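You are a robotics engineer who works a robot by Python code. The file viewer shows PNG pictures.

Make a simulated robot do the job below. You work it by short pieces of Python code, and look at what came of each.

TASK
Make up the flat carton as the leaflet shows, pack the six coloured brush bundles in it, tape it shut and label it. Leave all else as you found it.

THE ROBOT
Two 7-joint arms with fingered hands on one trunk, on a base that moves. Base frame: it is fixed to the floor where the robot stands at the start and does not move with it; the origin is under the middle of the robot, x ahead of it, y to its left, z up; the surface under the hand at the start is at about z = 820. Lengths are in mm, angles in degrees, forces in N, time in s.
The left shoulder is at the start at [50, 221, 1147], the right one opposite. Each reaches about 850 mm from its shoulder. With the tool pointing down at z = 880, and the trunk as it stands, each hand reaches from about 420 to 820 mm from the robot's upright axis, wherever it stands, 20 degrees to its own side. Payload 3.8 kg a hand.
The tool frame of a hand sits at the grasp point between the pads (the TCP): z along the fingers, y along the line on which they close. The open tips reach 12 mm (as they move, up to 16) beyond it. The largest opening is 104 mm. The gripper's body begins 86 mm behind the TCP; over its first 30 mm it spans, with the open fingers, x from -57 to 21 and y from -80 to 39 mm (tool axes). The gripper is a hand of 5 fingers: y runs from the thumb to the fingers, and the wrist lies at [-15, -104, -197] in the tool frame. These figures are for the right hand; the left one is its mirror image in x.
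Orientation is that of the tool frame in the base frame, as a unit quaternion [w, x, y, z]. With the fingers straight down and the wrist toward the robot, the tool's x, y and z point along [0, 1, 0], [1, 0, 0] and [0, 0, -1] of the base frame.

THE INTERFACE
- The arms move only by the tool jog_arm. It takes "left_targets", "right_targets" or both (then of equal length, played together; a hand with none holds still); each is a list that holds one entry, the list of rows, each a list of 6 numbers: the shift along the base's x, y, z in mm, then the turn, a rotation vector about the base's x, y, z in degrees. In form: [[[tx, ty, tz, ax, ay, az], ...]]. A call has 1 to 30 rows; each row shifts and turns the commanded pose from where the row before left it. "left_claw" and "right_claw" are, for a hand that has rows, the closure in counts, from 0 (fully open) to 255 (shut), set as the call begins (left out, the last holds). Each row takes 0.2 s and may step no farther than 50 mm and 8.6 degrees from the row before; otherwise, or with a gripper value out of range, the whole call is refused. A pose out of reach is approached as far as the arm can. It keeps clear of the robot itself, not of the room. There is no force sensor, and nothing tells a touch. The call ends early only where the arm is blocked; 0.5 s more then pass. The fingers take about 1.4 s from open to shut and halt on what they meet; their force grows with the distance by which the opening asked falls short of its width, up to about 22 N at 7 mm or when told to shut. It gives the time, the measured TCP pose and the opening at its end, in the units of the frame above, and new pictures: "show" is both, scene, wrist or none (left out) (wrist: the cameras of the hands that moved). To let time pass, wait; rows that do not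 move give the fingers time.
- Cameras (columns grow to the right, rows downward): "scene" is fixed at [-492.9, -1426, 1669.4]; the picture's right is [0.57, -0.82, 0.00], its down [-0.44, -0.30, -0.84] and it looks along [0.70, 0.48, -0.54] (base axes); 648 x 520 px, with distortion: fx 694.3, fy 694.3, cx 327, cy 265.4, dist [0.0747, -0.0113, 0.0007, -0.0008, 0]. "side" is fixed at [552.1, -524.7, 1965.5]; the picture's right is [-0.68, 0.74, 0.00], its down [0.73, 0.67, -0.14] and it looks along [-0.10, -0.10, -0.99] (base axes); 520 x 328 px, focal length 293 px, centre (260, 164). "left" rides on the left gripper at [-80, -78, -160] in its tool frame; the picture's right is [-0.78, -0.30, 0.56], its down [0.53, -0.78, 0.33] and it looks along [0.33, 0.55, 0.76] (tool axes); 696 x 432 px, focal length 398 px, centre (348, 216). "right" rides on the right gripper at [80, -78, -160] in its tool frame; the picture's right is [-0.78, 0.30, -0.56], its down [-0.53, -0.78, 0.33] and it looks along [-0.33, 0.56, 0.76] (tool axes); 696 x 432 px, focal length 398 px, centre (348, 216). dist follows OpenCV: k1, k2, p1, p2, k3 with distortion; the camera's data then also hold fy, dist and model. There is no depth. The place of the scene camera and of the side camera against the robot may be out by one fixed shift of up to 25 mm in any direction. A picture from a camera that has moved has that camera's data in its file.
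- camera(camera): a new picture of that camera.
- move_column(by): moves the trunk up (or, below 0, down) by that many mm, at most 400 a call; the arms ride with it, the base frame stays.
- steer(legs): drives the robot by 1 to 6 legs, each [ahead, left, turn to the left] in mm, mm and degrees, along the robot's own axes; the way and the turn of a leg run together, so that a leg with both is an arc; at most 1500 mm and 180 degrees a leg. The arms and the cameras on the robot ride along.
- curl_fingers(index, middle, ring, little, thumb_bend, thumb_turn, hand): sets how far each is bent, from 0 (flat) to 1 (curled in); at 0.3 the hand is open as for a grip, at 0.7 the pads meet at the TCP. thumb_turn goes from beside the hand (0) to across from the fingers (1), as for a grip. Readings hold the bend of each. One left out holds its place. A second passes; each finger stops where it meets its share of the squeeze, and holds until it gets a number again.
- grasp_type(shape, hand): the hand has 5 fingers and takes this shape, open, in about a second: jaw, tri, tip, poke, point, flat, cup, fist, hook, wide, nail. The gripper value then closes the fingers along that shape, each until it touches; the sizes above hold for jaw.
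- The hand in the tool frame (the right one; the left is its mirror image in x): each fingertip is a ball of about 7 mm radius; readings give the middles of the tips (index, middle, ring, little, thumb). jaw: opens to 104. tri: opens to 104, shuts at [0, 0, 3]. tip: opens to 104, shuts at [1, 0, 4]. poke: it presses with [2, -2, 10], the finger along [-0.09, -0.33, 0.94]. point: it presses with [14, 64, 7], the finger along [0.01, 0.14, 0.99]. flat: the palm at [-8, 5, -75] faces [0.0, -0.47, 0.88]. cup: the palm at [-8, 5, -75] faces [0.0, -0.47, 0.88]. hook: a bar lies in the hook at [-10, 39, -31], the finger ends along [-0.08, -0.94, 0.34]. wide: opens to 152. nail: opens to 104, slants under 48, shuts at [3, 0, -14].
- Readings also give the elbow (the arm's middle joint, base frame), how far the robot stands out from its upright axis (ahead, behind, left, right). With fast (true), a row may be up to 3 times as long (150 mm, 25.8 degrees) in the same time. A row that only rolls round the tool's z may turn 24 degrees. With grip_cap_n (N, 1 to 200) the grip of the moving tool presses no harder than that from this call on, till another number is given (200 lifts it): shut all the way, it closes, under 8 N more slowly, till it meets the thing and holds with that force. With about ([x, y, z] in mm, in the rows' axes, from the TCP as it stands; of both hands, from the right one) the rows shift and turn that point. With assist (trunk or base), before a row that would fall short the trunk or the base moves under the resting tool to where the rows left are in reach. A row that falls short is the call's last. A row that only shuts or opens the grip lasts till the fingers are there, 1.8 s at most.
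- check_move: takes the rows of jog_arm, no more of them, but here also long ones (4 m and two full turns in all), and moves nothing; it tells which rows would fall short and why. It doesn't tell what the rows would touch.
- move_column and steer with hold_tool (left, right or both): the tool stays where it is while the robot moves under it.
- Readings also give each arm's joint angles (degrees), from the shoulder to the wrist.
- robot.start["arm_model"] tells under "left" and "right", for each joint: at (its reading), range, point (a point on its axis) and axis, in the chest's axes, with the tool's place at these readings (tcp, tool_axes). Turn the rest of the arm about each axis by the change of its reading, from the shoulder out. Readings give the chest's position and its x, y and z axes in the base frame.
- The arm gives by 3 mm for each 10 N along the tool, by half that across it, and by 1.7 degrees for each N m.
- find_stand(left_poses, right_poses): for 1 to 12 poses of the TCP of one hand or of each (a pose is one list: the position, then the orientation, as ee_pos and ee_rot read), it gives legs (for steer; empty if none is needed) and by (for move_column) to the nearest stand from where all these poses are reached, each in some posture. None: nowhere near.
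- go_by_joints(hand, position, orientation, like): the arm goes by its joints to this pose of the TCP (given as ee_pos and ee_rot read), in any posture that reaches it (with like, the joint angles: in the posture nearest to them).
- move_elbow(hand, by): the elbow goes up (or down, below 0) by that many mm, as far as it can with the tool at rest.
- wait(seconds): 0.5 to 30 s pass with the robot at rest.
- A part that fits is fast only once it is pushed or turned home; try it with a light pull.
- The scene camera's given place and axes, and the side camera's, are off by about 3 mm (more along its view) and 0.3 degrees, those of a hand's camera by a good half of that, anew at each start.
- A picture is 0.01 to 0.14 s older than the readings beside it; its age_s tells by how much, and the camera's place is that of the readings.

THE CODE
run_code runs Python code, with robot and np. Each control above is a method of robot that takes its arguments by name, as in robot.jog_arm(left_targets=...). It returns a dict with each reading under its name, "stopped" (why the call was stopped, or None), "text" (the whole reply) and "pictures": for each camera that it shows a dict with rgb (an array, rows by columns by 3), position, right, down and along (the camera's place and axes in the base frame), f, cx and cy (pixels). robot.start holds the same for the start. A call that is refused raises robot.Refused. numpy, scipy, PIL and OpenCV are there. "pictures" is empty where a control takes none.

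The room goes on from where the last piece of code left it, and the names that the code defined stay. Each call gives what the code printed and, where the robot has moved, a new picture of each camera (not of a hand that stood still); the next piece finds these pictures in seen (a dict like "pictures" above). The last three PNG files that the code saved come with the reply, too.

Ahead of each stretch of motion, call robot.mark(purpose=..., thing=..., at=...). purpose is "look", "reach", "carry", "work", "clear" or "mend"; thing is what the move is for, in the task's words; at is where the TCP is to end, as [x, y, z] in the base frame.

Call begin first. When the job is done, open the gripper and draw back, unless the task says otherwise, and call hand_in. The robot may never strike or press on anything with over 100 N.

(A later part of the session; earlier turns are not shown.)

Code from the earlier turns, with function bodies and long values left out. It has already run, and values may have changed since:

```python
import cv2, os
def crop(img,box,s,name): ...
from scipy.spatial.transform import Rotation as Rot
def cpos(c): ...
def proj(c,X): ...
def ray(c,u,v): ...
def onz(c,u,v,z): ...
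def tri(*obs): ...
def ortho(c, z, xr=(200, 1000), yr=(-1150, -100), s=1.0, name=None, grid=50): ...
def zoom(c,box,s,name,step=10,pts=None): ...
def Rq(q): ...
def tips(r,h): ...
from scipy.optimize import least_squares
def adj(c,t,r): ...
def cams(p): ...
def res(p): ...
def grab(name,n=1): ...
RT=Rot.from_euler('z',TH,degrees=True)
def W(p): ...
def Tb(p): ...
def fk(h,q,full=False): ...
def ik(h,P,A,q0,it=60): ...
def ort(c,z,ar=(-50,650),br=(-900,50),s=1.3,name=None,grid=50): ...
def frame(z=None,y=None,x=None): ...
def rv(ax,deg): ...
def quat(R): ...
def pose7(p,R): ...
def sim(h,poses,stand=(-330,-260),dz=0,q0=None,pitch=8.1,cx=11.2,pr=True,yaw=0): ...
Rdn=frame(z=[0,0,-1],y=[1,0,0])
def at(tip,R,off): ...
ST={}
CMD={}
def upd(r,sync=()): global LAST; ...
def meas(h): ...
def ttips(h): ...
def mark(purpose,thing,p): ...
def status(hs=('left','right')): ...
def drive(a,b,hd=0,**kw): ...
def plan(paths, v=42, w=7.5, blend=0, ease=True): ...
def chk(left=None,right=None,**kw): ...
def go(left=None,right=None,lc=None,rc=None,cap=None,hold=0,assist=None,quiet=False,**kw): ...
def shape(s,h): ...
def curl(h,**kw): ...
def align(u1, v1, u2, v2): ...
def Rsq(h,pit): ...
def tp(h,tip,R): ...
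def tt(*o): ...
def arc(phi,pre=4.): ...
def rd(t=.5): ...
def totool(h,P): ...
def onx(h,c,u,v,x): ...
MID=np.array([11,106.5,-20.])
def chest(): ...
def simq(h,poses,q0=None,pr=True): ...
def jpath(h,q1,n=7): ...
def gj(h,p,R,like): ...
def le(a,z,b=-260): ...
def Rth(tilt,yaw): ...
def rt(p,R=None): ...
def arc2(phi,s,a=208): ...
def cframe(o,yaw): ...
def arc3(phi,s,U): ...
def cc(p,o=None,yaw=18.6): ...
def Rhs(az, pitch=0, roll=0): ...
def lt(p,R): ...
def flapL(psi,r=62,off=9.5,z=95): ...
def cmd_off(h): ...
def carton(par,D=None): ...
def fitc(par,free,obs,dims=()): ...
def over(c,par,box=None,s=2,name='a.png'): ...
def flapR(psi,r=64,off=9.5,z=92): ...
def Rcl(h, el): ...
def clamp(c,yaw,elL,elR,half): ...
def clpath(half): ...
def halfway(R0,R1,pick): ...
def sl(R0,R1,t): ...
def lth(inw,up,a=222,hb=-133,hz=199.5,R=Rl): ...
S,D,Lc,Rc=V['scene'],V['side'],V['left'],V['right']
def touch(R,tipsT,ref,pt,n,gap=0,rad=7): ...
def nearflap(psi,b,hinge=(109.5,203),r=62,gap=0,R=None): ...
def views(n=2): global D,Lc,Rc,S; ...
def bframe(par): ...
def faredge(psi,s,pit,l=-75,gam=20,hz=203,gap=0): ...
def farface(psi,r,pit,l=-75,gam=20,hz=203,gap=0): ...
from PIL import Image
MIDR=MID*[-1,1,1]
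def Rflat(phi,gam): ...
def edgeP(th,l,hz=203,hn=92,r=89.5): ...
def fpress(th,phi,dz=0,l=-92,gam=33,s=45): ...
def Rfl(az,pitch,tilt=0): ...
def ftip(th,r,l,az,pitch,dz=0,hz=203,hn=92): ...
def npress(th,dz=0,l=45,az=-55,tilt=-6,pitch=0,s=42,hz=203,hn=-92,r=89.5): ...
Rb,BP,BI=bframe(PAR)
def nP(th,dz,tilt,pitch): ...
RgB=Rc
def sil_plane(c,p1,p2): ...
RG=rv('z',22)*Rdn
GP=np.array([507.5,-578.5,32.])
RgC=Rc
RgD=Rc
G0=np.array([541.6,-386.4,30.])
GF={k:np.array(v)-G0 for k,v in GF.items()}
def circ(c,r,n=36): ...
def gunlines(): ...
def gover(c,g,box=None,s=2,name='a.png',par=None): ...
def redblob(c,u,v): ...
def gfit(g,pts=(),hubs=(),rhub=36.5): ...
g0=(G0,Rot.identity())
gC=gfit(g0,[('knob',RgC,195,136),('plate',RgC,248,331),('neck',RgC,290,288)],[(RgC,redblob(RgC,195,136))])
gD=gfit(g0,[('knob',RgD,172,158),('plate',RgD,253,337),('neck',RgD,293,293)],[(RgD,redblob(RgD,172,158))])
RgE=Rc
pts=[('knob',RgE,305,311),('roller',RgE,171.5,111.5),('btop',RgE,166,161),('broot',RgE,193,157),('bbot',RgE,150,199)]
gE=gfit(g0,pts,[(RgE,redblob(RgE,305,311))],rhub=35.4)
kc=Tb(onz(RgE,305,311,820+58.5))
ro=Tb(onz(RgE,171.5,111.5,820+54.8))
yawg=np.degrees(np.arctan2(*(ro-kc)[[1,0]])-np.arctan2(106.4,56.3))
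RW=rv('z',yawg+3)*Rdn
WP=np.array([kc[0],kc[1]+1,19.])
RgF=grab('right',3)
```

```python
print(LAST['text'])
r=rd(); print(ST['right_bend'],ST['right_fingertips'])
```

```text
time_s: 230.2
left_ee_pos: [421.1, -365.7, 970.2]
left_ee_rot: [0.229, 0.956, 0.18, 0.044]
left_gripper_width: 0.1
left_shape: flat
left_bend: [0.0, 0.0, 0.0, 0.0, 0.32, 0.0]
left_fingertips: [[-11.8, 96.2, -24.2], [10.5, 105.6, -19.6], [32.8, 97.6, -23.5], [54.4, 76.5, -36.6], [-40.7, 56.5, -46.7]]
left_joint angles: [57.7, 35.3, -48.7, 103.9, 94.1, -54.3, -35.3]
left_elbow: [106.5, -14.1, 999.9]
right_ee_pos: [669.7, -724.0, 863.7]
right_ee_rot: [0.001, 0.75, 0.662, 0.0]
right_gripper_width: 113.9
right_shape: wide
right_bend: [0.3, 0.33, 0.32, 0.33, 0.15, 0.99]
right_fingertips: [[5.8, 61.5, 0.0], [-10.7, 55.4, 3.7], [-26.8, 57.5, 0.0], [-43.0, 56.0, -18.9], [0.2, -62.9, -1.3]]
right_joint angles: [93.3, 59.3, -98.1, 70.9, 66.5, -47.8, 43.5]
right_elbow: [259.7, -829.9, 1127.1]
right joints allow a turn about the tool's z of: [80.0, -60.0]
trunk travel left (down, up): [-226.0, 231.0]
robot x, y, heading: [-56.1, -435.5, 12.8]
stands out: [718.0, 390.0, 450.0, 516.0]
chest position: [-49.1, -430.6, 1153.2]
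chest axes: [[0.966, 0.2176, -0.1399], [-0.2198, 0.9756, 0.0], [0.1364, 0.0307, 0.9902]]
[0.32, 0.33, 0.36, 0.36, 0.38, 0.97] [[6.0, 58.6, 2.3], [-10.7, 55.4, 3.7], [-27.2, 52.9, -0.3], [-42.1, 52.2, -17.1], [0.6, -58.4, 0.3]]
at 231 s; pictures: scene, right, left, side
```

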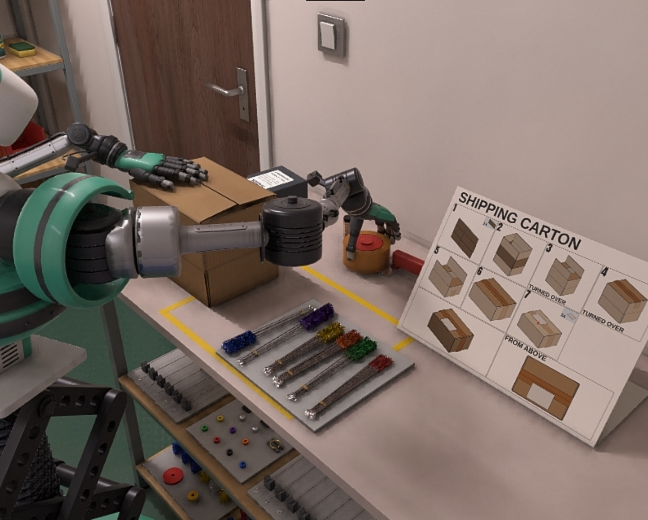

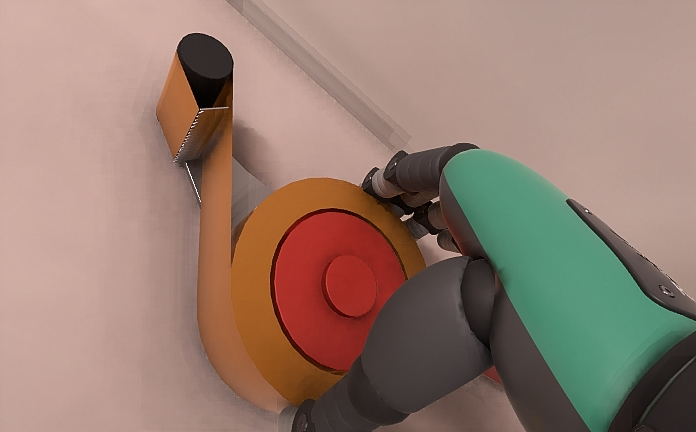

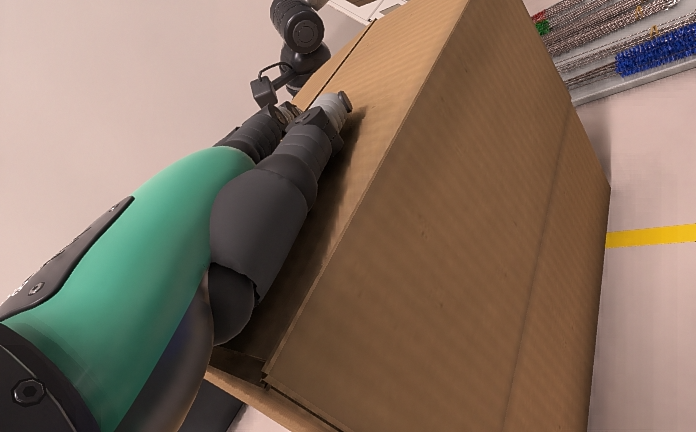

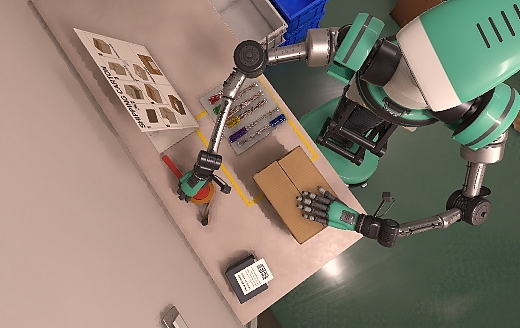

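```python
WP=np.array([471.5,-494.5,28.])
mark('mend','tape gun',WP)
go(right=[CMD['right']],rc=45,hold=1,quiet=True)
go(right=[(WP,RW)],v=14,quiet=True)
go(right=[(WP,RW)],rc=255,hold=9)
print(ST['right_bend'],ST['right_fingertips']); rd(); print(ST['right_bend'],ST['right_fingertips']); print(ttips('right').round(1))
RgF=grab('right',3); zoom(RgF,(0,0,696,432),1.5,'f.png',step=20)
```

```text
right p [ 472.5 -497.5   30.2] dev [ 1.  -3.   2.2] [-0.   0.2 -0.1] w 111.4 q [ 92  58 -98  69  67 -46  43] elb [  94. -683.  307.]
[0.3, 0.33, 0.34, 0.35, 0.38, 0.97] [[5.9, 62.7, 0.2], [-11.1, 55.2, 3.8], [-27.4, 54.6, 0.4], [-42.2, 52.7, -17.2], [-0.1, -60.6, -0.2]]
[0.3, 0.33, 0.34, 0.35, 0.38, 0.97] [[5.9, 61.2, -0.1], [-11.1, 55.2, 3.8], [-27.4, 54.6, 0.4], [-42.2, 52.7, -17.2], [-0.1, -60.6, -0.2]]
[[ 533.3 -485.9   30.5]
 [ 528.8 -503.3   26.6]
 [ 529.7 -519.6   30. ]
 [ 529.1 -534.6   47.6]
 [ 412.5 -502.6   30.8]]
at 237 s; pictures: scene, right, side, f.png
```

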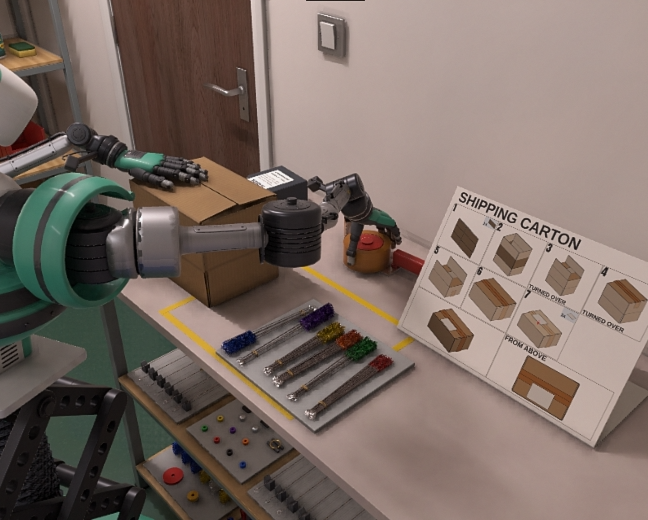

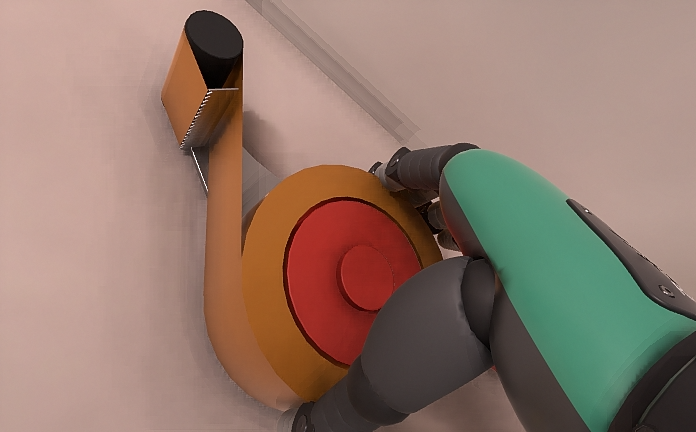

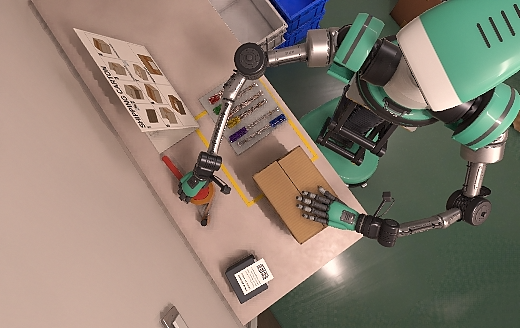

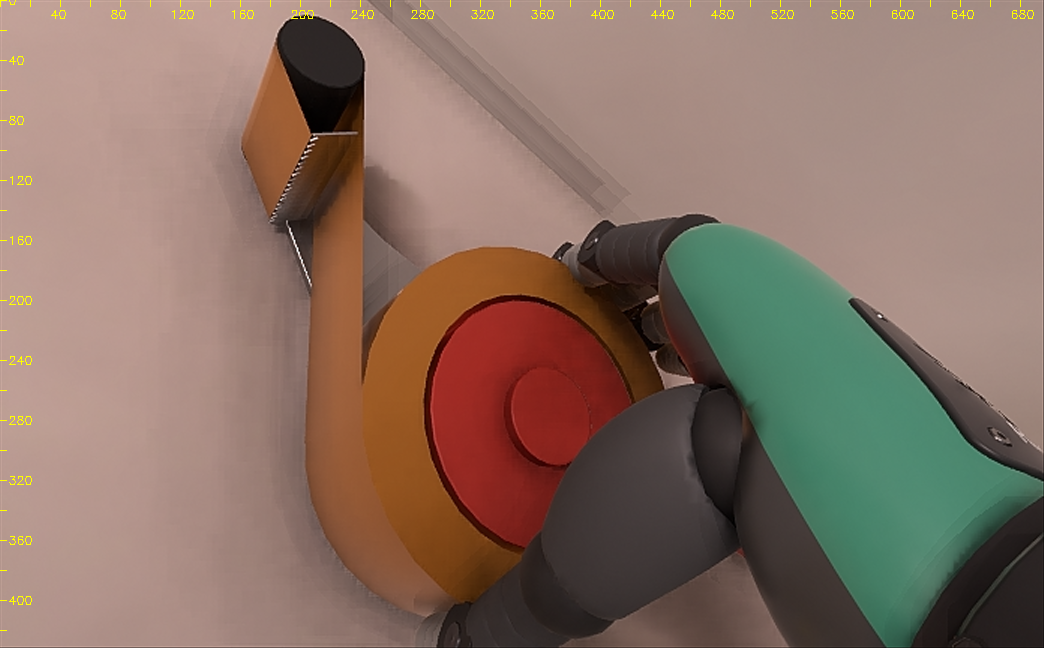

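```python
go(right=[CMD['right']],rc=255,cap=200,hold=3)
print(ST['right_bend'],ST['right_fingertips'])
rd(); print(ST['right_bend'],ST['right_fingertips'])
```

```text
right p [ 472.3 -497.2   30.7] dev [ 0.8 -2.7  2.7] [-0.   0.2  0. ] w 100.1 q [ 92  58 -98  69  67 -47  43] elb [  94. -683.  307.]
[0.27, 0.3, 0.34, 0.35, 0.36, 0.97] [[7.0, 65.4, -1.9], [-12.0, 59.1, 4.6], [-27.4, 54.6, 0.4], [-42.2, 52.7, -17.2], [0.0, -60.1, 1.6]]
[0.28, 0.31, 0.34, 0.35, 0.38, 0.97] [[6.5, 63.7, -0.7], [-10.9, 57.4, 4.1], [-27.4, 54.6, 0.4], [-42.2, 52.7, -17.2], [0.5, -57.1, 1.0]]
at 238 s; pictures: scene, side
```

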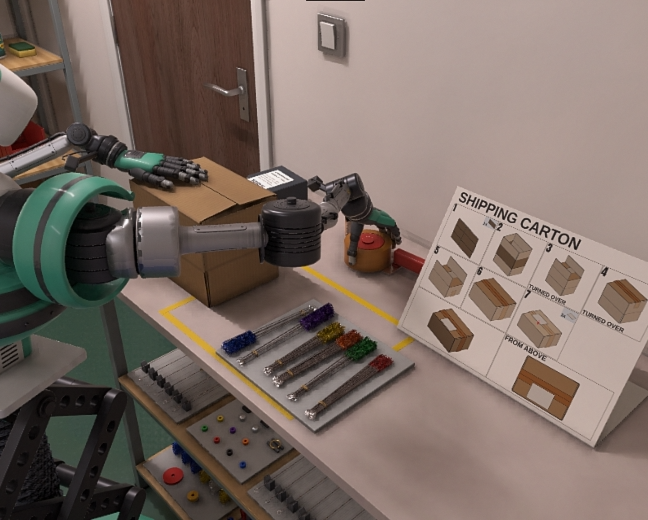

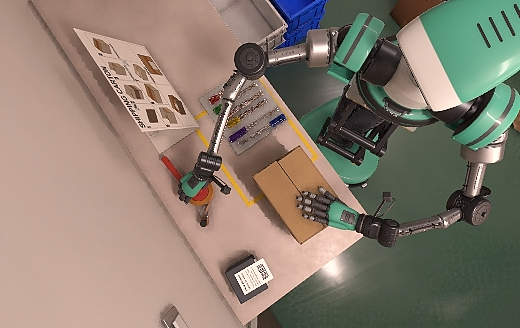

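```python
RgF=grab('right',3)
mark('carry','tape gun',WP+[-8,0,28])
go(right=[(WP+[-8,0,28],RW)],v=14)
print(ST['right_bend'],ST['right_fingertips'])
views(3); RgG=Rc
zoom(RgF,(0,0,696,432),1.5,'f.png',step=20); zoom(Rc,(0,0,696,432),1.5,'r.png',step=20); zoom(S,(330,170,470,300),7,'s.png')
```

```text
right p [ 464.6 -495.7   55.2] dev [ 1.1 -1.2 -0.8] [ 0.   0.  -0.1] w 110.8 q [ 94  61 -97  74  66 -50  44] elb [  90. -697.  312.]
[0.28, 0.31, 0.34, 0.35, 0.38, 0.97] [[5.6, 64.2, -0.4], [-10.9, 57.4, 4.1], [-27.4, 54.6, 0.4], [-42.2, 52.7, -17.2], [0.5, -57.1, 1.0]]
at 240 s; pictures: scene, right, side, f.png, r.png, s.png
```

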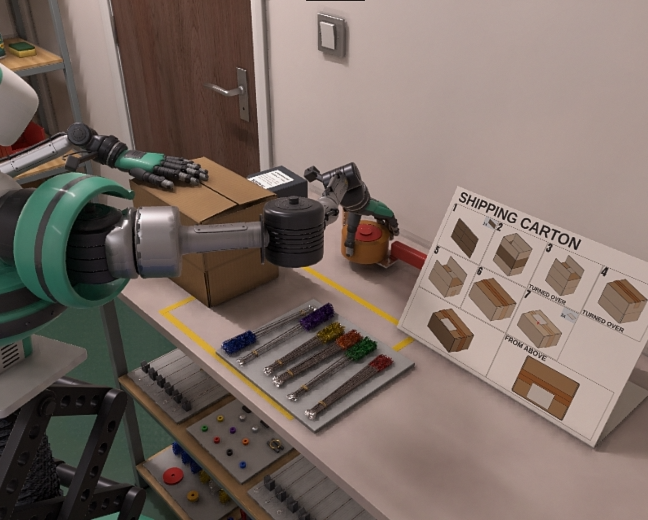

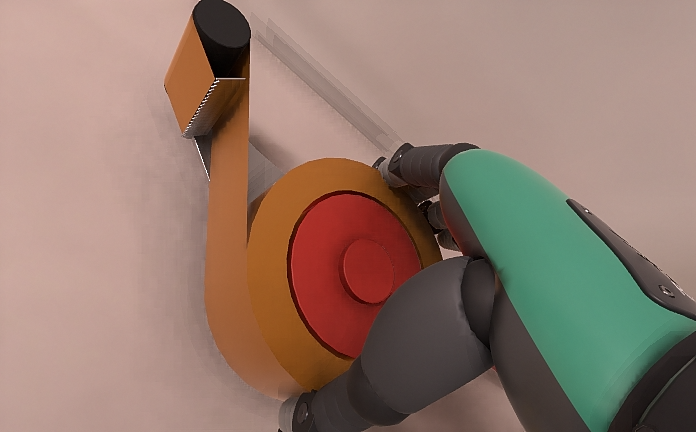

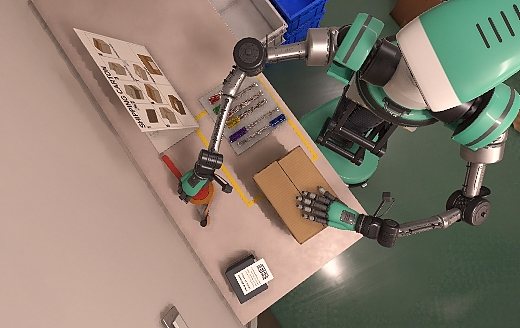

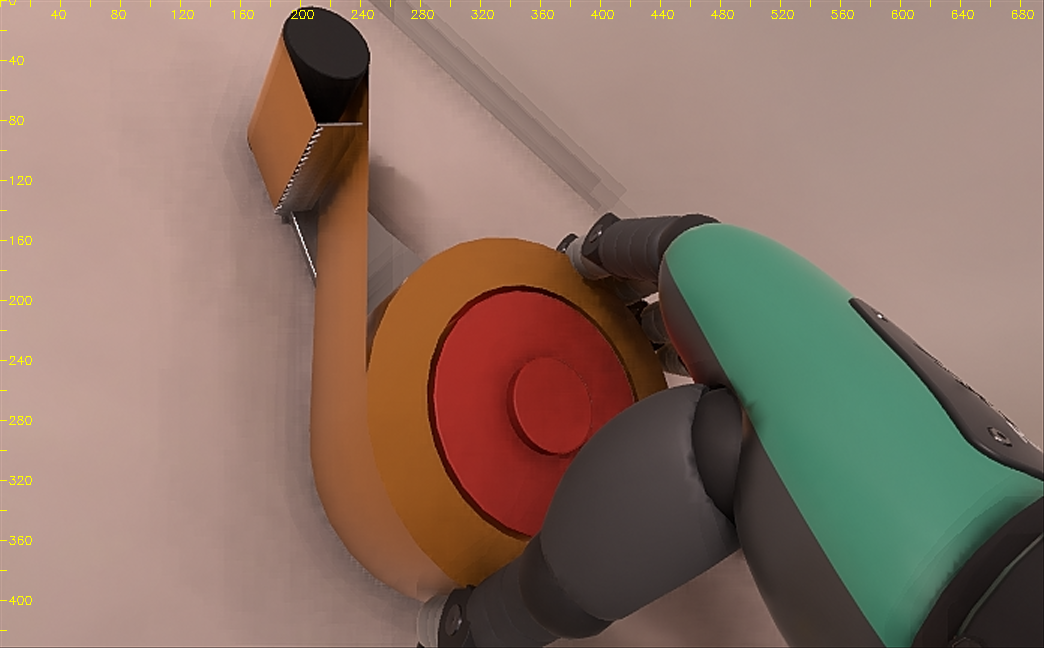

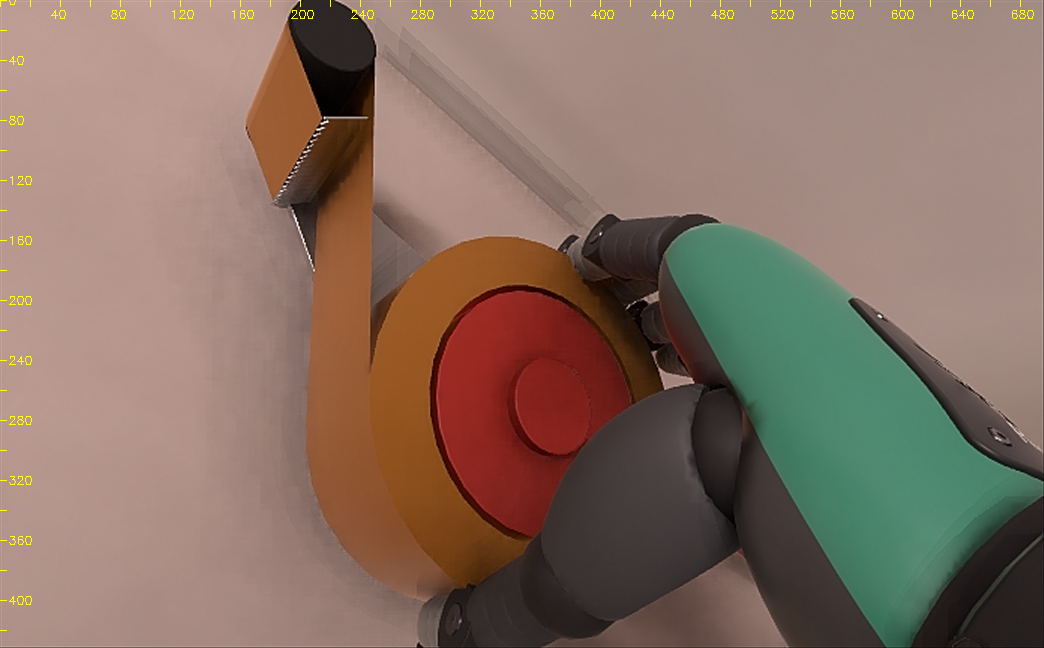

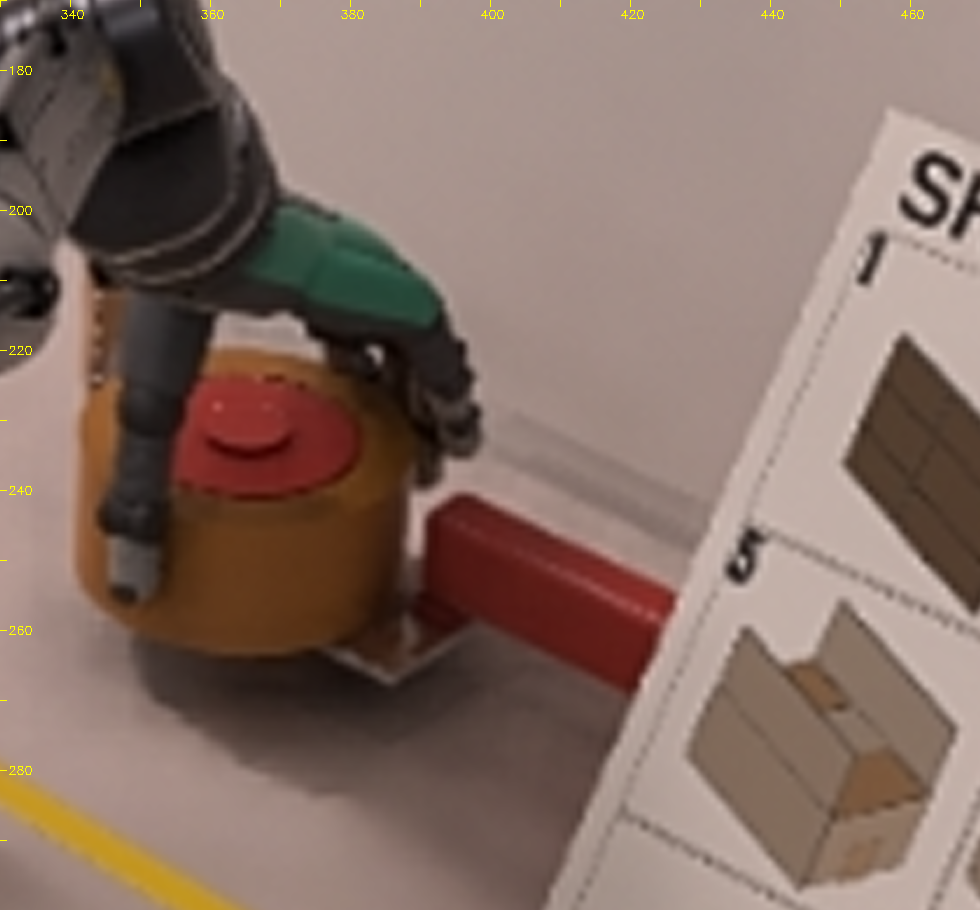

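```python
pts=[('knob',RgG,368,271),('roller',RgG,221.5,22),('btop',RgG,215.5,78.5),('broot',RgG,245,78),('bbot',RgG,184,137)]
gG=gfit((gE[0]+[-8,0,25],gE[1]),pts); print(gG[0],np.degrees(gG[1].as_rotvec()))
gover(RgG,gG,None,1.5,'r.png')
def rel(h,g): p,R=meas(h); return (R.inv().apply(g[0]-p),R.inv()*g[1])
def gun_of(pose,rl): return (pose[0]+pose[1].apply(rl[0]),pose[1]*rl[1])
def hand_of(g,rl): R=g[1]*rl[1].inv(); return (g[0]-R.apply(rl[0]),R)
relR=rel('right',gG); print(relR[0],relR[1].as_matrix().round(2))
p,R=meas('right'); o=R.inv().apply(Tb(cpos(RgG))-p)
def bp(u,v,x): d=R.inv().apply(RT.inv().apply(ray(RgG,u,v))); return (o+d*(x-o[0])/d[0])[1:].round(1)
for nm,pip,dip,tip in[('.39',(388,171),(362,191),(355,213)),('.58',(382,186),(351,220),None),('.14',(413,133),(395,143),(388,158)),('.28',(399,157),(379,166),None)]:
    print(nm,'pip',bp(*pip,15),'dip',bp(*dip,14),'tip',bp(*tip,6) if tip else None)
print('mcp',bp(463,165,6))
```

```text
rms 0.5
[ 515.3 -383.1   60.5] [ 1.9 -0.8  2.1]
[107.5  60.6  -5.3] [[-0.1  1.  -0. ]
 [ 1.   0.1 -0. ]
 [-0.  -0.  -1. ]]
.39 pip [ 42.9 -38.5] dip [ 42.2 -17.2] tip [40.7 -1. ]
.58 pip [ 34.  -37.6] dip [ 24. -17.] tip None
.14 pip [ 60.6 -49.8] dip [ 65.6 -34.1] tip [ 72.8 -16.5]
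.28 pip [ 48.3 -44.2] dip [ 54.5 -25.8] tip None
mcp [ 30.9 -76.6]
at 240 s; pictures: r.png
```

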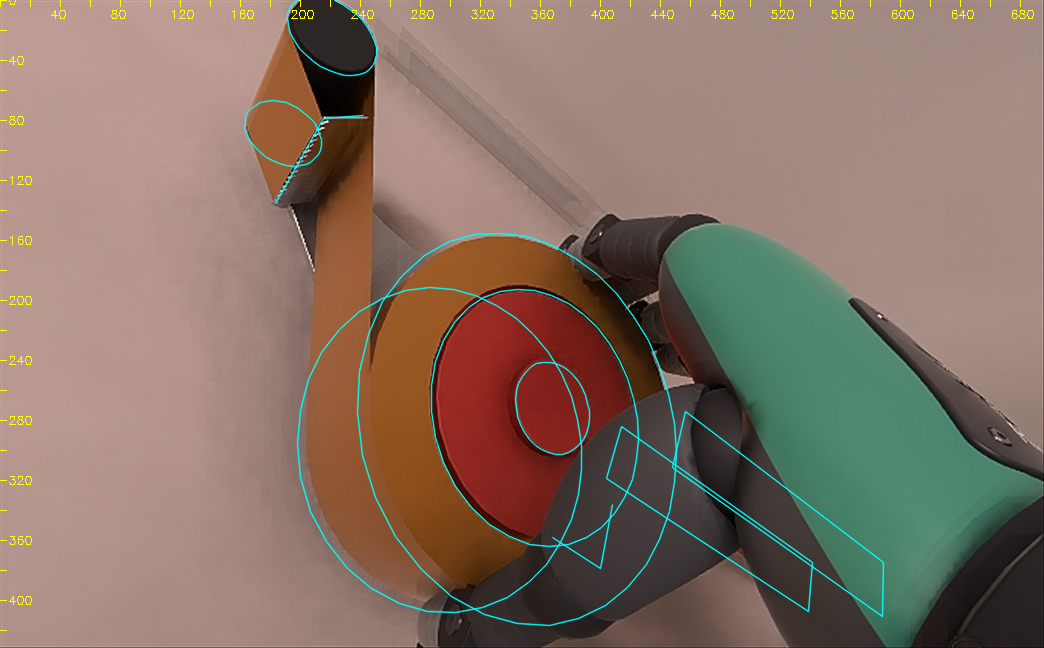

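```python
Rup=Rot.from_matrix(np.array([[0,1,0],[0,0,-1],[-1,0,0]]).T)
def gpose(p,lean,yaw=0): return (np.array(p,float),rv('z',yaw)*rv('a',-lean)*Rup)
U=np.array([0,.883,.469]); Wn=np.array([0,-.469,.883])
# planned gun pose in left hand
hd=rv('z',2.3)
Rlg=hd*Rot.from_matrix(np.array([[0,1,0],[0,0,-1],[-1,0,0]]).T@np.array([[1,0,0],U,Wn]))   # tool axes in gun frame
print(Rlg.apply(U).round(2),Rlg.apply(Wn).round(2))
HC=np.array([514.7,-607,30.8])-G0; HT=np.array([19,3.7,-62.6])
pl=HC-Rlg.apply(HT); relL=(Rlg.inv().apply(-pl),Rlg.inv())
HO=gpose([215,-470,240],-10)
rHO=hand_of(HO,relR); lHO=hand_of(HO,relL); print(rHO[0],lHO[0])
MIDW=hand_of(gpose([330,-470,235],-25),relR)
tp=[gpose(BP(0,-147,158),-25),gpose(BP(0,-140,215),0),gpose(BP(0,0,217),30),gpose(BP(0,140,215),60),gpose(BP(0,147,131),80),gpose(BP(0,147,131),38)]
RHOLD=(at(BP(25,45,205),Rfl(40,12),MIDR),Rfl(40,12))
qR=sim('right',[(WP+[-60,0,120],sl(RW,MIDW[1],.3)),MIDW],stand=(-300,-370),yaw=25,q0=ST['right_joint angles'])[-1]
for st_,yw in[((-385,-270),0),((-400,-300),0)]:
    print(st_)
    sim('right',[MIDW,rHO,RHOLD],stand=st_,yaw=yw,q0=qR)
    sim('left',[CMD['left'],(BP(-60,-20,330),sl(CMD['left'][1],lHO[1],.5)),lHO]+[hand_of(g,relL) for g in tp],stand=st_,yaw=yw,q0=ST['left_joint angles'])
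```

```text
[ 0. -0. -1.] [-1. -0. -0.]
[ 215.9 -543.2  339.5] [ 240.3 -593.9  463.8]
r [ 412. -494.  148.] q [ 84  78 -80 110  30 -57  49] err 0 0 elb [  36. -766.  310.] wr [ 240. -507.  291.]
r [ 331. -566.  312.] q [ 83 117 -88 130 -81 -27  96] err 0 0 elb [-137. -840.  355.] wr [ 132. -663.  283.]
(-385, -270)
r [ 331. -566.  312.] q [ 104   65 -105   85 -118  -27  139] err 0 0 elb [-184. -743.  334.] wr [ 131. -663.  282.]
r [ 216. -543.  340.] q [ 119   86 -110  115 -137   -8  143] err 0 0 elb [-284. -780.  335.] wr [  17. -645.  336.]
r [ 140. -278.  142.] q [  25   -2  -14  120 -156   78  164] err 0 0 elb [-221. -473.   57.] wr [  14. -404.  277.]
l [ 150. -201.  147.] q [ 53  51 -44 111  81 -44 -15] err 0 0 elb [-180.  166.  201.] wr [ 63. -42. 278.]
l [ 130. -295.  330.] q [ 58  37 -36 123  47 -51  62] err 0 0 elb [-131.  111.  188.] wr [   2. -119.  382.]
l [ 240. -594.  464.] q [101 -23 -63  49   8 -50 142] err 3 0 elb [ -77. -187.  354.] wr [  57. -466.  466.]
l [ 215. -599.  342.] q [ 89 -20 -70  61   3 -58 134] err 0 0 elb [ -71. -175.  297.] wr [  31. -478.  377.]
l [ 215. -498.  457.] q [ 77 -10 -49  84  -5 -59 136] err 0 0 elb [ -63. -123.  244.] wr [  31. -373.  437.]
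l [ 215. -226.  468.] q [ 46   0 -14 116  11 -49 123] err 0 0 elb [-134.  -54.  113.] wr [  30. -128.  389.]
l [215.  33. 408.] q [ 29  10  17 114  56 -34 115] err 0 0 elb [-205.    9.   70.] wr [ 30.  78. 290.]
l [215.  96. 255.] q [ 16   4  21 101 107 -23  75] err 0 0 elb [-266.  -17.   43.] wr [ 30.  98. 129.]
l [215. -44. 373.] q [ 25  17   7 116  53 -33 103] err 0 0 elb [-223.   39.   70.] wr [ 30.  42. 280.]
(-400, -300)
r [ 331. -566.  312.] q [ 101   60 -102   83 -113  -25  133] err 0 0 elb [-180. -760.  330.] wr [ 131. -663.  282.]
r [ 216. -543.  340.] q [ 103   80  -93  114 -107   -5  113] err 0 0 elb [-272. -804.  331.] wr [  17. -645.  336.]
r [ 140. -278.  142.] q [ 102   43 -103  115   34  -34   65] err 0 0 elb [-117. -700.  338.] wr [  14. -404.  277.]
l [ 150. -201.  147.] q [ 52  52 -41 107  88 -45 -23] err 0 0 elb [-200.  141.  203.] wr [ 63. -42. 278.]
l [ 130. -295.  330.] q [ 59  43 -36 121  54 -46  59] err 0 0 elb [-158.  107.  204.] wr [   2. -119.  382.]
l [ 240. -594.  464.] q [ 96 -19 -58  55   6 -51 136] err 0 0 elb [ -81. -198.  335.] wr [  55. -468.  466.]
l [ 215. -599.  342.] q [ 87 -15 -67  66   2 -58 130] err 0 0 elb [ -78. -181.  283.] wr [  31. -478.  377.]
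l [ 215. -498.  457.] q [ 75  -7 -45  86  -3 -58 132] err 0 0 elb [ -77. -137.  235.] wr [  31. -373.  437.]
l [ 215. -226.  468.] q [ 46   3 -10 114  18 -48 120] err 0 0 elb [-145.  -69.  116.] wr [  30. -128.  389.]
l [215.  33. 408.] q [ 31  15  17 108  63 -32 111] err 0 0 elb [-213.    4.   81.] wr [ 30.  78. 290.]
l [215.  96. 255.] q [ 21   5  25  95 106 -28  75] err 0 0 elb [-258.  -41.   51.] wr [ 30.  98. 129.]
l [215. -44. 373.] q [ 27  22   8 111  61 -30 100] err 0 0 elb [-234.   36.   83.] wr [ 30.  42. 280.]
at 240 s; pictures: none, as the robot has not moved
```

```python
def gpose(p,lean,yaw=0,pit=0): return (np.array(p,float),rv('z',yaw)*rv('b',pit)*rv('a',-lean)*Rup)
def dense(ps,n=4):
    o=[]
    for (p0,R0),(p1,R1) in zip(ps,ps[1:]): o+=[(p0+(p1-p0)*t,sl(R0,R1,t)) for t in np.arange(1,n+1)/n]
    return o
HO=gpose([205,-400,315],-18,5,25)
rHO=hand_of(HO,relR); lHO=hand_of(HO,relL); print(rHO[0],lHO[0])
MIDW=(np.array([365,-505,260.]),sl(RW,rHO[1],.55))
qR=sim('right',dense([CMD['right'],(WP+[-50,0,110],sl(RW,rHO[1],.15)),MIDW],2),stand=(-300,-370),yaw=25,q0=ST['right_joint angles'])[-1]
st_=(-390,-320)
sim('right',dense([MIDW,rHO,(rHO[0]+[-90,-60,-20],rHO[1]),(RHOLD[0]+[0,0,80],RHOLD[1]),RHOLD],2),stand=st_,q0=qR)
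sim('left',dense([CMD['left'],(BP(-60,40,330),sl(CMD['left'][1],lHO[1],.4)),lHO]+[hand_of(g,relL) for g in tp],2),stand=st_,q0=ST['left_joint angles']);
g=gun_of(MIDW,relR); print('roller',g[0],'handle end',g[0]+g[1].apply([-24,-297,0]))
```

```text
[ 250.6 -482.7  394.7] [ 327.3 -543.7  489.5]
r [ 442. -494.   97.] q [ 84  67 -79  87  56 -57  42] err 0 0 elb [  72. -726.  300.] wr [ 327. -518.  287.]
r [ 422. -494.  138.] q [ 83  73 -73  97  53 -60  39] err 0 0 elb [  55. -746.  305.] wr [ 294. -519.  320.]
r [ 393. -500.  199.] q [ 84  82 -71 111  49 -56  30] err 0 0 elb [  21. -780.  321.] wr [ 237. -534.  355.]
r [ 365. -505.  260.] q [ 87  92 -68 122  51 -49  15] err 0 0 elb [ -20. -806.  334.] wr [ 189. -557.  388.]
r [ 308. -494.  327.] q [ 92  51 -67  92  69 -37 -32] err 0 0 elb [-135. -751.  318.] wr [ 123. -576.  423.]
r [ 251. -483.  395.] q [ 91  59 -58 102  87 -36 -60] err 0 0 elb [-165. -777.  320.] wr [  72. -599.  463.]
r [ 206. -513.  385.] q [ 86  70 -55 112  92 -34 -61] err 0 0 elb [-215. -807.  319.] wr [  27. -629.  453.]
r [ 161. -543.  375.] q [ 82  83 -52 120 102 -30 -67] err 0 0 elb [-276. -828.  327.] wr [ -18. -659.  443.]
r [ 150. -410.  298.] q [ 83  61 -59 125  60 -45   1] err 0 0 elb [-178. -785.  299.] wr [  -9. -523.  407.]
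r [ 140. -278.  222.] q [ 77  37 -63 116  45 -58  38] err 0 0 elb [-101. -694.  251.] wr [  14. -404.  357.]
r [ 140. -278.  182.] q [ 73  38 -65 116  40 -54  39] err 0 0 elb [-110. -697.  233.] wr [  14. -404.  317.]
r [ 140. -278.  142.] q [ 68  38 -67 115  35 -50  40] err 0 0 elb [-119. -699.  215.] wr [  14. -404.  277.]
l [ 140. -218.  238.] q [ 57  59 -37 116  84 -46  11] err 0 0 elb [-199.  141.  234.] wr [ 37. -56. 353.]
l [ 130. -235.  330.] q [ 67  56 -35 120  74 -56  47] err 0 0 elb [-175.  134.  256.] wr [  8. -77. 431.]
l [ 228. -389.  410.] q [ 89  19 -48  91  47 -69  88] err 0 0 elb [-56. -26. 301.] wr [  79. -250.  501.]
l [ 327. -544.  490.] q [117 -18 -59  22  50 -58 111] err 54 4 elb [ -90. -214.  431.] wr [ 151. -390.  569.]
l [ 271. -571.  416.] q [105 -12 -69  53  34 -58 128] err 0 0 elb [ -63. -187.  372.] wr [  91. -457.  482.]
l [ 215. -599.  342.] q [ 83 -11 -65  74   1 -61 128] err 0 0 elb [ -65. -183.  266.] wr [  31. -478.  377.]
l [ 215. -549.  399.] q [ 77  -7 -54  85  -2 -61 128] err 0 0 elb [ -66. -157.  238.] wr [  31. -423.  407.]
l [ 215. -498.  457.] q [ 73  -5 -44  92  -2 -60 130] err 0 0 elb [ -70. -145.  221.] wr [  31. -373.  437.]
l [ 215. -362.  462.] q [ 55   1 -26 110   4 -54 123] err 0 0 elb [-108. -108.  146.] wr [  30. -247.  411.]
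l [ 215. -226.  468.] q [ 45   5  -7 117  21 -49 118] err 0 0 elb [-141.  -78.  112.] wr [  30. -128.  389.]
l [215. -96. 438.] q [ 35   9   9 117  43 -41 114] err 0 0 elb [-181.  -49.   85.] wr [ 30. -22. 336.]
l [215.  33. 408.] q [ 31  15  21 109  67 -35 109] err 0 0 elb [-207.  -11.   80.] wr [ 30.  78. 290.]
l [215.  65. 331.] q [ 23  12  23 104  87 -29  94] err 0 0 elb [-240.  -29.   60.] wr [ 30.  88. 208.]
l [215.  96. 255.] q [ 21   5  29  95 105 -31  77] err 0 0 elb [-248.  -60.   51.] wr [ 30.  98. 129.]
l [215.  26. 314.] q [ 20  14  19 104  90 -28  82] err 0 0 elb [-254.  -20.   58.] wr [ 30.  73. 197.]
l [215. -44. 373.] q [ 25  24  11 112  66 -31  97] err 0 0 elb [-233.   26.   83.] wr [ 30.  42. 280.]
roller [ 346.1 -387.1  228.4] handle end [ 474.4 -620.9  361.2]
at 240 s; pictures: none, as the robot has not moved
```

```python
HO=gpose([185,-345,305],-8,0,14)
rHO=hand_of(HO,relR); lHO=hand_of(HO,relL); print(rHO[0],lHO[0])
MIDW=(np.array([365,-500,275.]),sl(RW,rHO[1],.5))
path=[(WP+[-45,0,110],sl(RW,rHO[1],.1)),MIDW]
for q in dense([CMD['right']]+path,2):
    g=gun_of(q,relR); print('roller',g[0].round(),'hend',(g[0]+g[1].apply([-24,-297,0])).round(),'cam',(q[0]+q[1].apply([80,-78,-160])).round())
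sim('right',[MIDW,rHO],stand=(-390,-320),q0=[87,92,-68,122,51,-49,15]); sim('left',[lHO],stand=(-390,-320),q0=[89,19,-48,91,47,-69,88])
chk(right=path,blend=1.5)
```

```text
[ 210.6 -414.7  403.8] [ 264.7 -461.   520.1]
roller [ 489. -379.  100.] hend [ 493. -677.  103.] cam [ 347. -420.  248.]
roller [ 464. -377.  137.] hend [ 484. -673.  156.] cam [ 316. -419.  280.]
roller [ 407. -376.  188.] hend [ 483. -651.  273.] cam [ 242. -429.  305.]
roller [ 355. -384.  234.] hend [ 464. -615.  388.] cam [ 182. -457.  326.]
r [ 365. -500.  275.] q [ 93  37 -70  75  52 -47  -8] err 0 0 elb [ -90. -694.  317.] wr [ 183. -530.  401.]
r [ 211. -415.  404.] q [ 98  57 -68 116  55 -36 -36] err 0 0 elb [-158. -771.  338.] wr [  17. -516.  452.]
l [ 265. -461.  520.] q [ 98   0 -45  71  31 -67 121] err 0 0 elb [ -48. -122.  349.] wr [  85. -335.  562.]
9 rows: every row is in reach
right fingertips at the last pose, as now bent (base frame): [[615.0, -667.0, 1111.0], [618.0, -685.0, 1115.0], [617.0, -698.0, 1126.0], [612.0, -704.0, 1148.0], [521.0, -736.0, 1077.0]]
at 240 s; pictures: scene, side
```

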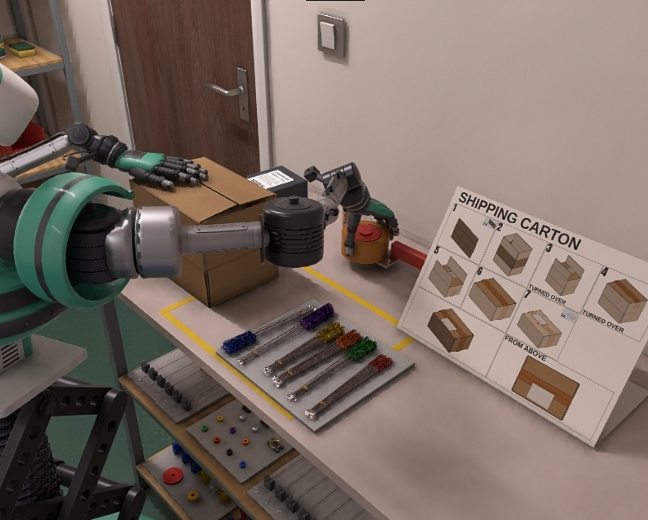

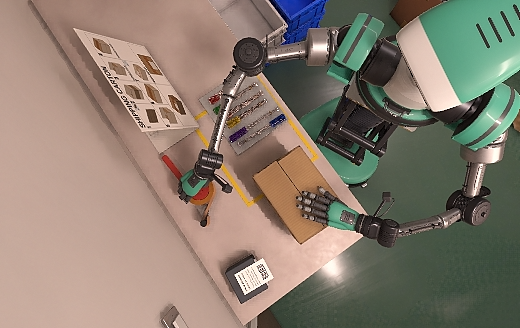

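```python
mark('carry','tape gun',rHO[0])
path=[(WP+[-45,10,110],sl(RW,rHO[1],.1)),MIDW]
go(right=path,blend=1.5,v=34,w=6)
drive(-390,-320,0,hold_tool='both')
status(); print(ST['right_bend'],ST['right_fingertips'])
views(2); gover(Rc,gun_of(meas('right'),relR),None,1.5,'r.png')
```

```text
right p [ 365.6 -502.3  272.2] dev [ 0.6 -2.3 -2.8] [-0.1 -0.2 -0. ] w 110.8 q [111  88 -90 122  46 -58  17] elb [  -5. -796.  337.]
stand [-392.8 -320. ] -0.5
left p [ 151.5 -202.6  150.2] dev [0. 0. 0.] [0. 0. 0.] w 96.2 q [ 48  56 -38 108  92 -45 -26] elb [-205.  131.  209.]
right p [ 363.7 -505.   273.4] dev [0. 0. 0.] [0. 0. 0.] w 97.8 q [108  38 -93  74  61 -38  -1] elb [-102. -700.  370.]
[0.29, 0.32, 0.34, 0.35, 0.38, 0.96] [[8.2, 64.1, -1.4], [-9.9, 56.6, 4.4], [-27.4, 54.6, 0.4], [-42.2, 52.7, -17.2], [1.9, -57.0, 0.3]]
at 246 s; pictures: scene, right, side, r.png
```

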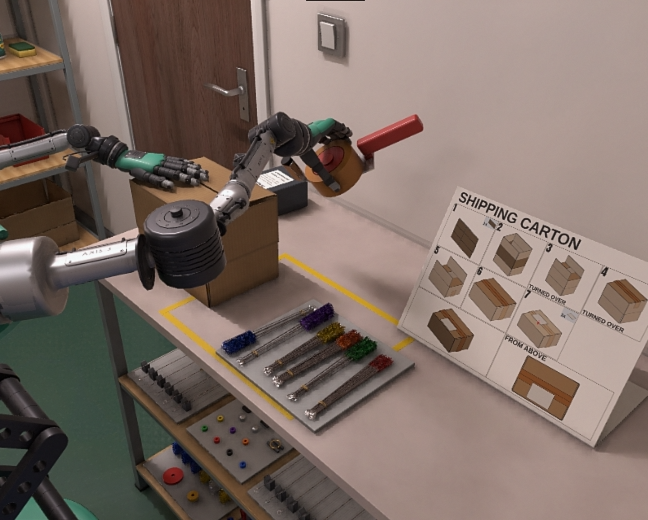

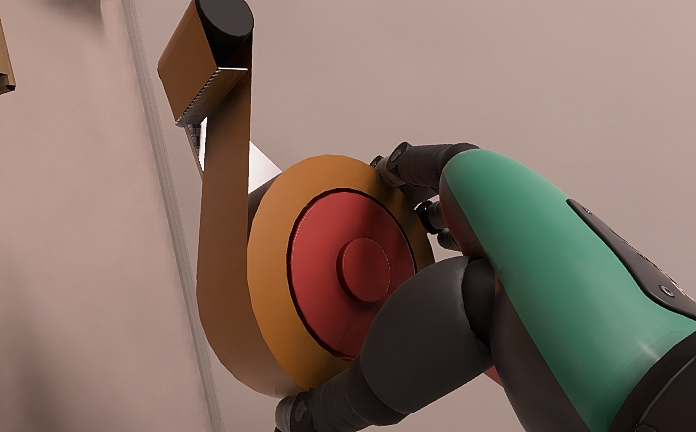

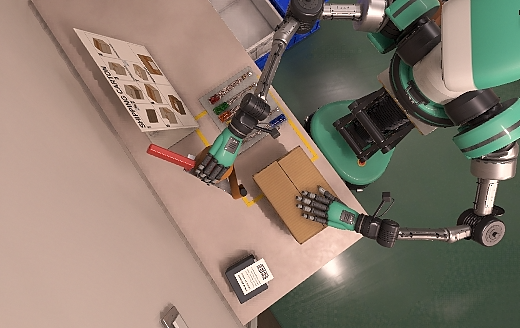

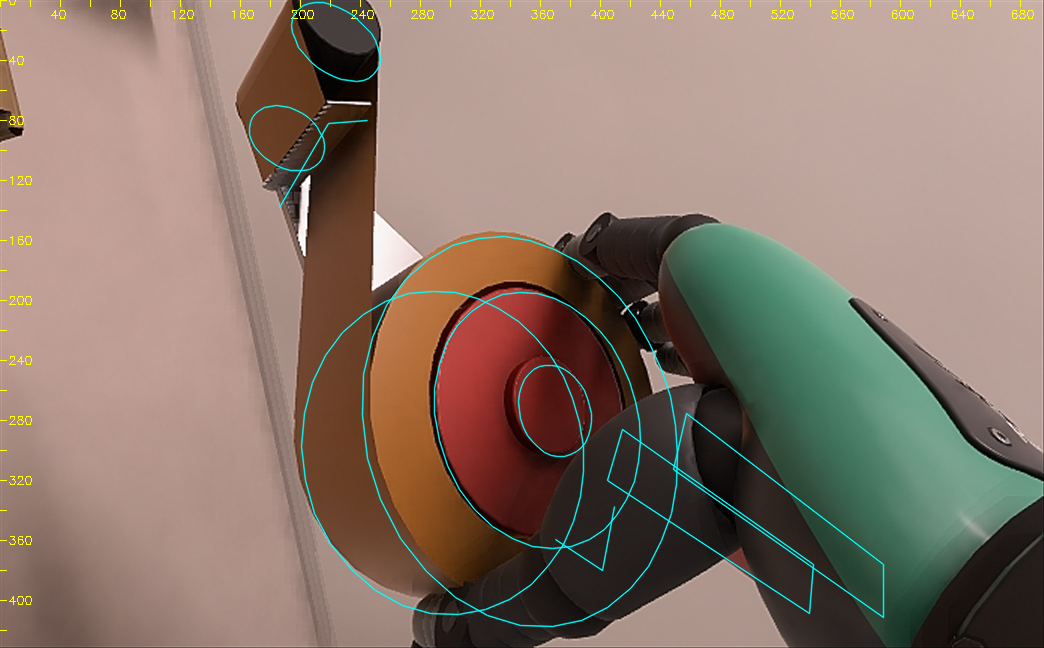

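```python
def backoff(P_,d): return (P_[0]-P_[1].apply([0,0,d]),P_[1])
preL=backoff(lHO,112)
pL,RL_=CMD['left']
Lp=[(pL+[-3,8,50],RL_),(pL+[-15,15,150],sl(RL_,preL[1],.2)),((pL+[-15,15,150])*.4+preL[0]*.6+[-15,30,10],sl(RL_,preL[1],.65)),preL]
pR,RR_=CMD['right']
Rp=[(pR+[-10,0,20],sl(RR_,rHO[1],.1)),(pR+[-45,15,75],sl(RR_,rHO[1],.4)),(rHO[0]+[40,-25,-10],sl(RR_,rHO[1],.75)),rHO]
for q,ql in zip(dense([CMD['right']]+Rp,2),dense([CMD['left']]+Lp,2)):
    g=gun_of(q,relR); print('roller',g[0].round(),'Rcam',(q[0]+q[1].apply([80,-78,-160])).round(),'Ltip',(ql[0]+ql[1].apply(MID)).round(),'Lcam',(ql[0]+ql[1].apply([-80,-78,-160])).round())
chk(Lp,Rp,blend=1)
```

```text
roller [ 348. -390.  239.] Rcam [ 173. -464.  328.] Ltip [ 207. -264.  241.] Lcam [   5. -124.  282.]
roller [ 341. -392.  246.] Rcam [ 166. -468.  332.] Ltip [ 205. -260.  266.] Lcam [   3. -120.  307.]
roller [ 318. -389.  264.] Rcam [ 143. -475.  342.] Ltip [ 211. -242.  318.] Lcam [  -0. -117.  361.]
roller [ 296. -388.  283.] Rcam [ 124. -484.  352.] Ltip [ 215. -223.  367.] Lcam [  -3. -114.  414.]
roller [ 259. -371.  295.] Rcam [  91. -479.  357.] Ltip [ 248. -223.  432.] Lcam [  20. -148.  498.]
roller [ 224. -355.  308.] Rcam [  61. -476.  363.] Ltip [ 268. -227.  484.] Lcam [  43. -179.  579.]
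roller [ 204. -350.  306.] Rcam [  47. -479.  358.] Ltip [ 286. -257.  502.] Lcam [  71. -223.  623.]
roller [ 185. -345.  305.] Rcam [  35. -482.  354.] Ltip [ 297. -294.  518.] Lcam [  98. -266.  664.]
17 rows: every row is in reach
left fingertips at the last pose, as now bent (base frame): [[536.0, -491.0, 1363.0], [543.0, -488.0, 1338.0], [529.0, -483.0, 1319.0], [501.0, -473.0, 1304.0], [501.0, -483.0, 1401.0]]
right fingertips at the last pose, as now bent (base frame): [[446.0, -525.0, 1222.0], [453.0, -535.0, 1237.0], [451.0, -539.0, 1255.0], [438.0, -538.0, 1274.0], [420.0, -643.0, 1217.0]]
at 246 s; pictures: scene, side
```

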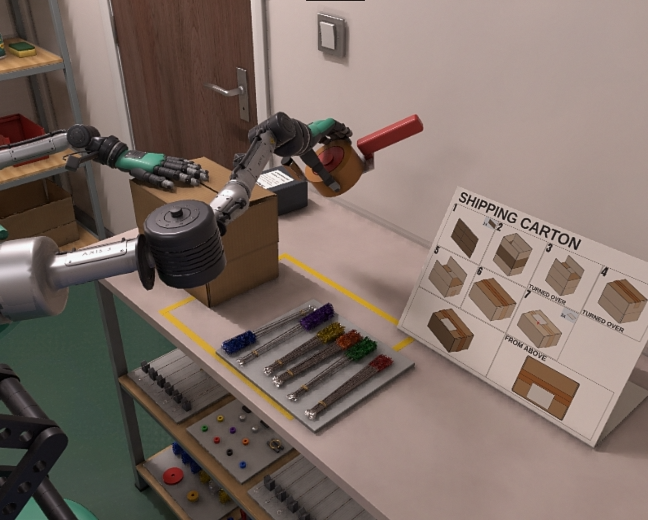

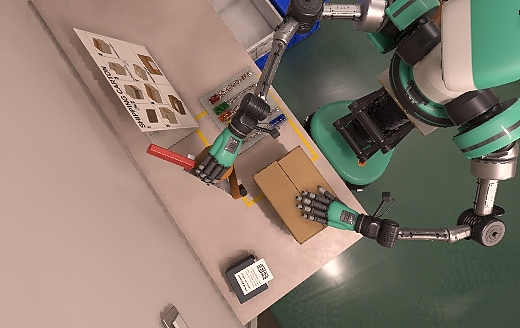

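```python
Rp[1]=(Rp[1][0]+[0,0,12],Rp[1][1]); Rp[2]=(Rp[2][0]+[0,0,15],Rp[2][1]); rHO=(rHO[0]+[0,0,5],rHO[1]); Rp[3]=rHO
mark('reach','tape gun handle',lHO[0])
go(Lp,Rp,blend=1,v=36,w=6.5)
shape('jaw','left')
views(3)
g=gun_of(meas('right'),relR)
gover(Rc,g,None,1.5,'r.png'); gover(Lc,g,None,1.5,'l.png'); gover(S,g,(100,0,340,320),3.5,'s.png')
```

```text
left p [ 216.6 -361.7  543. ] dev [0.5 0.9 0.7] [-0.1 -0.1 -0. ] w 0.0 q [ 97  18 -43  91  42 -75 122] elb [-58. -32. 343.]
right p [ 211.  -415.1  408.9] dev [ 0.4 -0.4  0.1] [0.2 0.4 0.3] w 98.4 q [118  58 -91 115  56 -28 -28] elb [-178. -774.  391.]
left jaw [0.3, 0.27, 0.25, 0.27, 0.32, 0.91] [[-5.9, 58.9, 2.8], [11.1, 63.8, 2.7], [28.2, 67.5, -2.3], [43.9, 59.5, -21.3], [-10.5, -50.9, 3.8]]
at 252 s; pictures: scene, right, left, side, r.png, l.png, s.png
```

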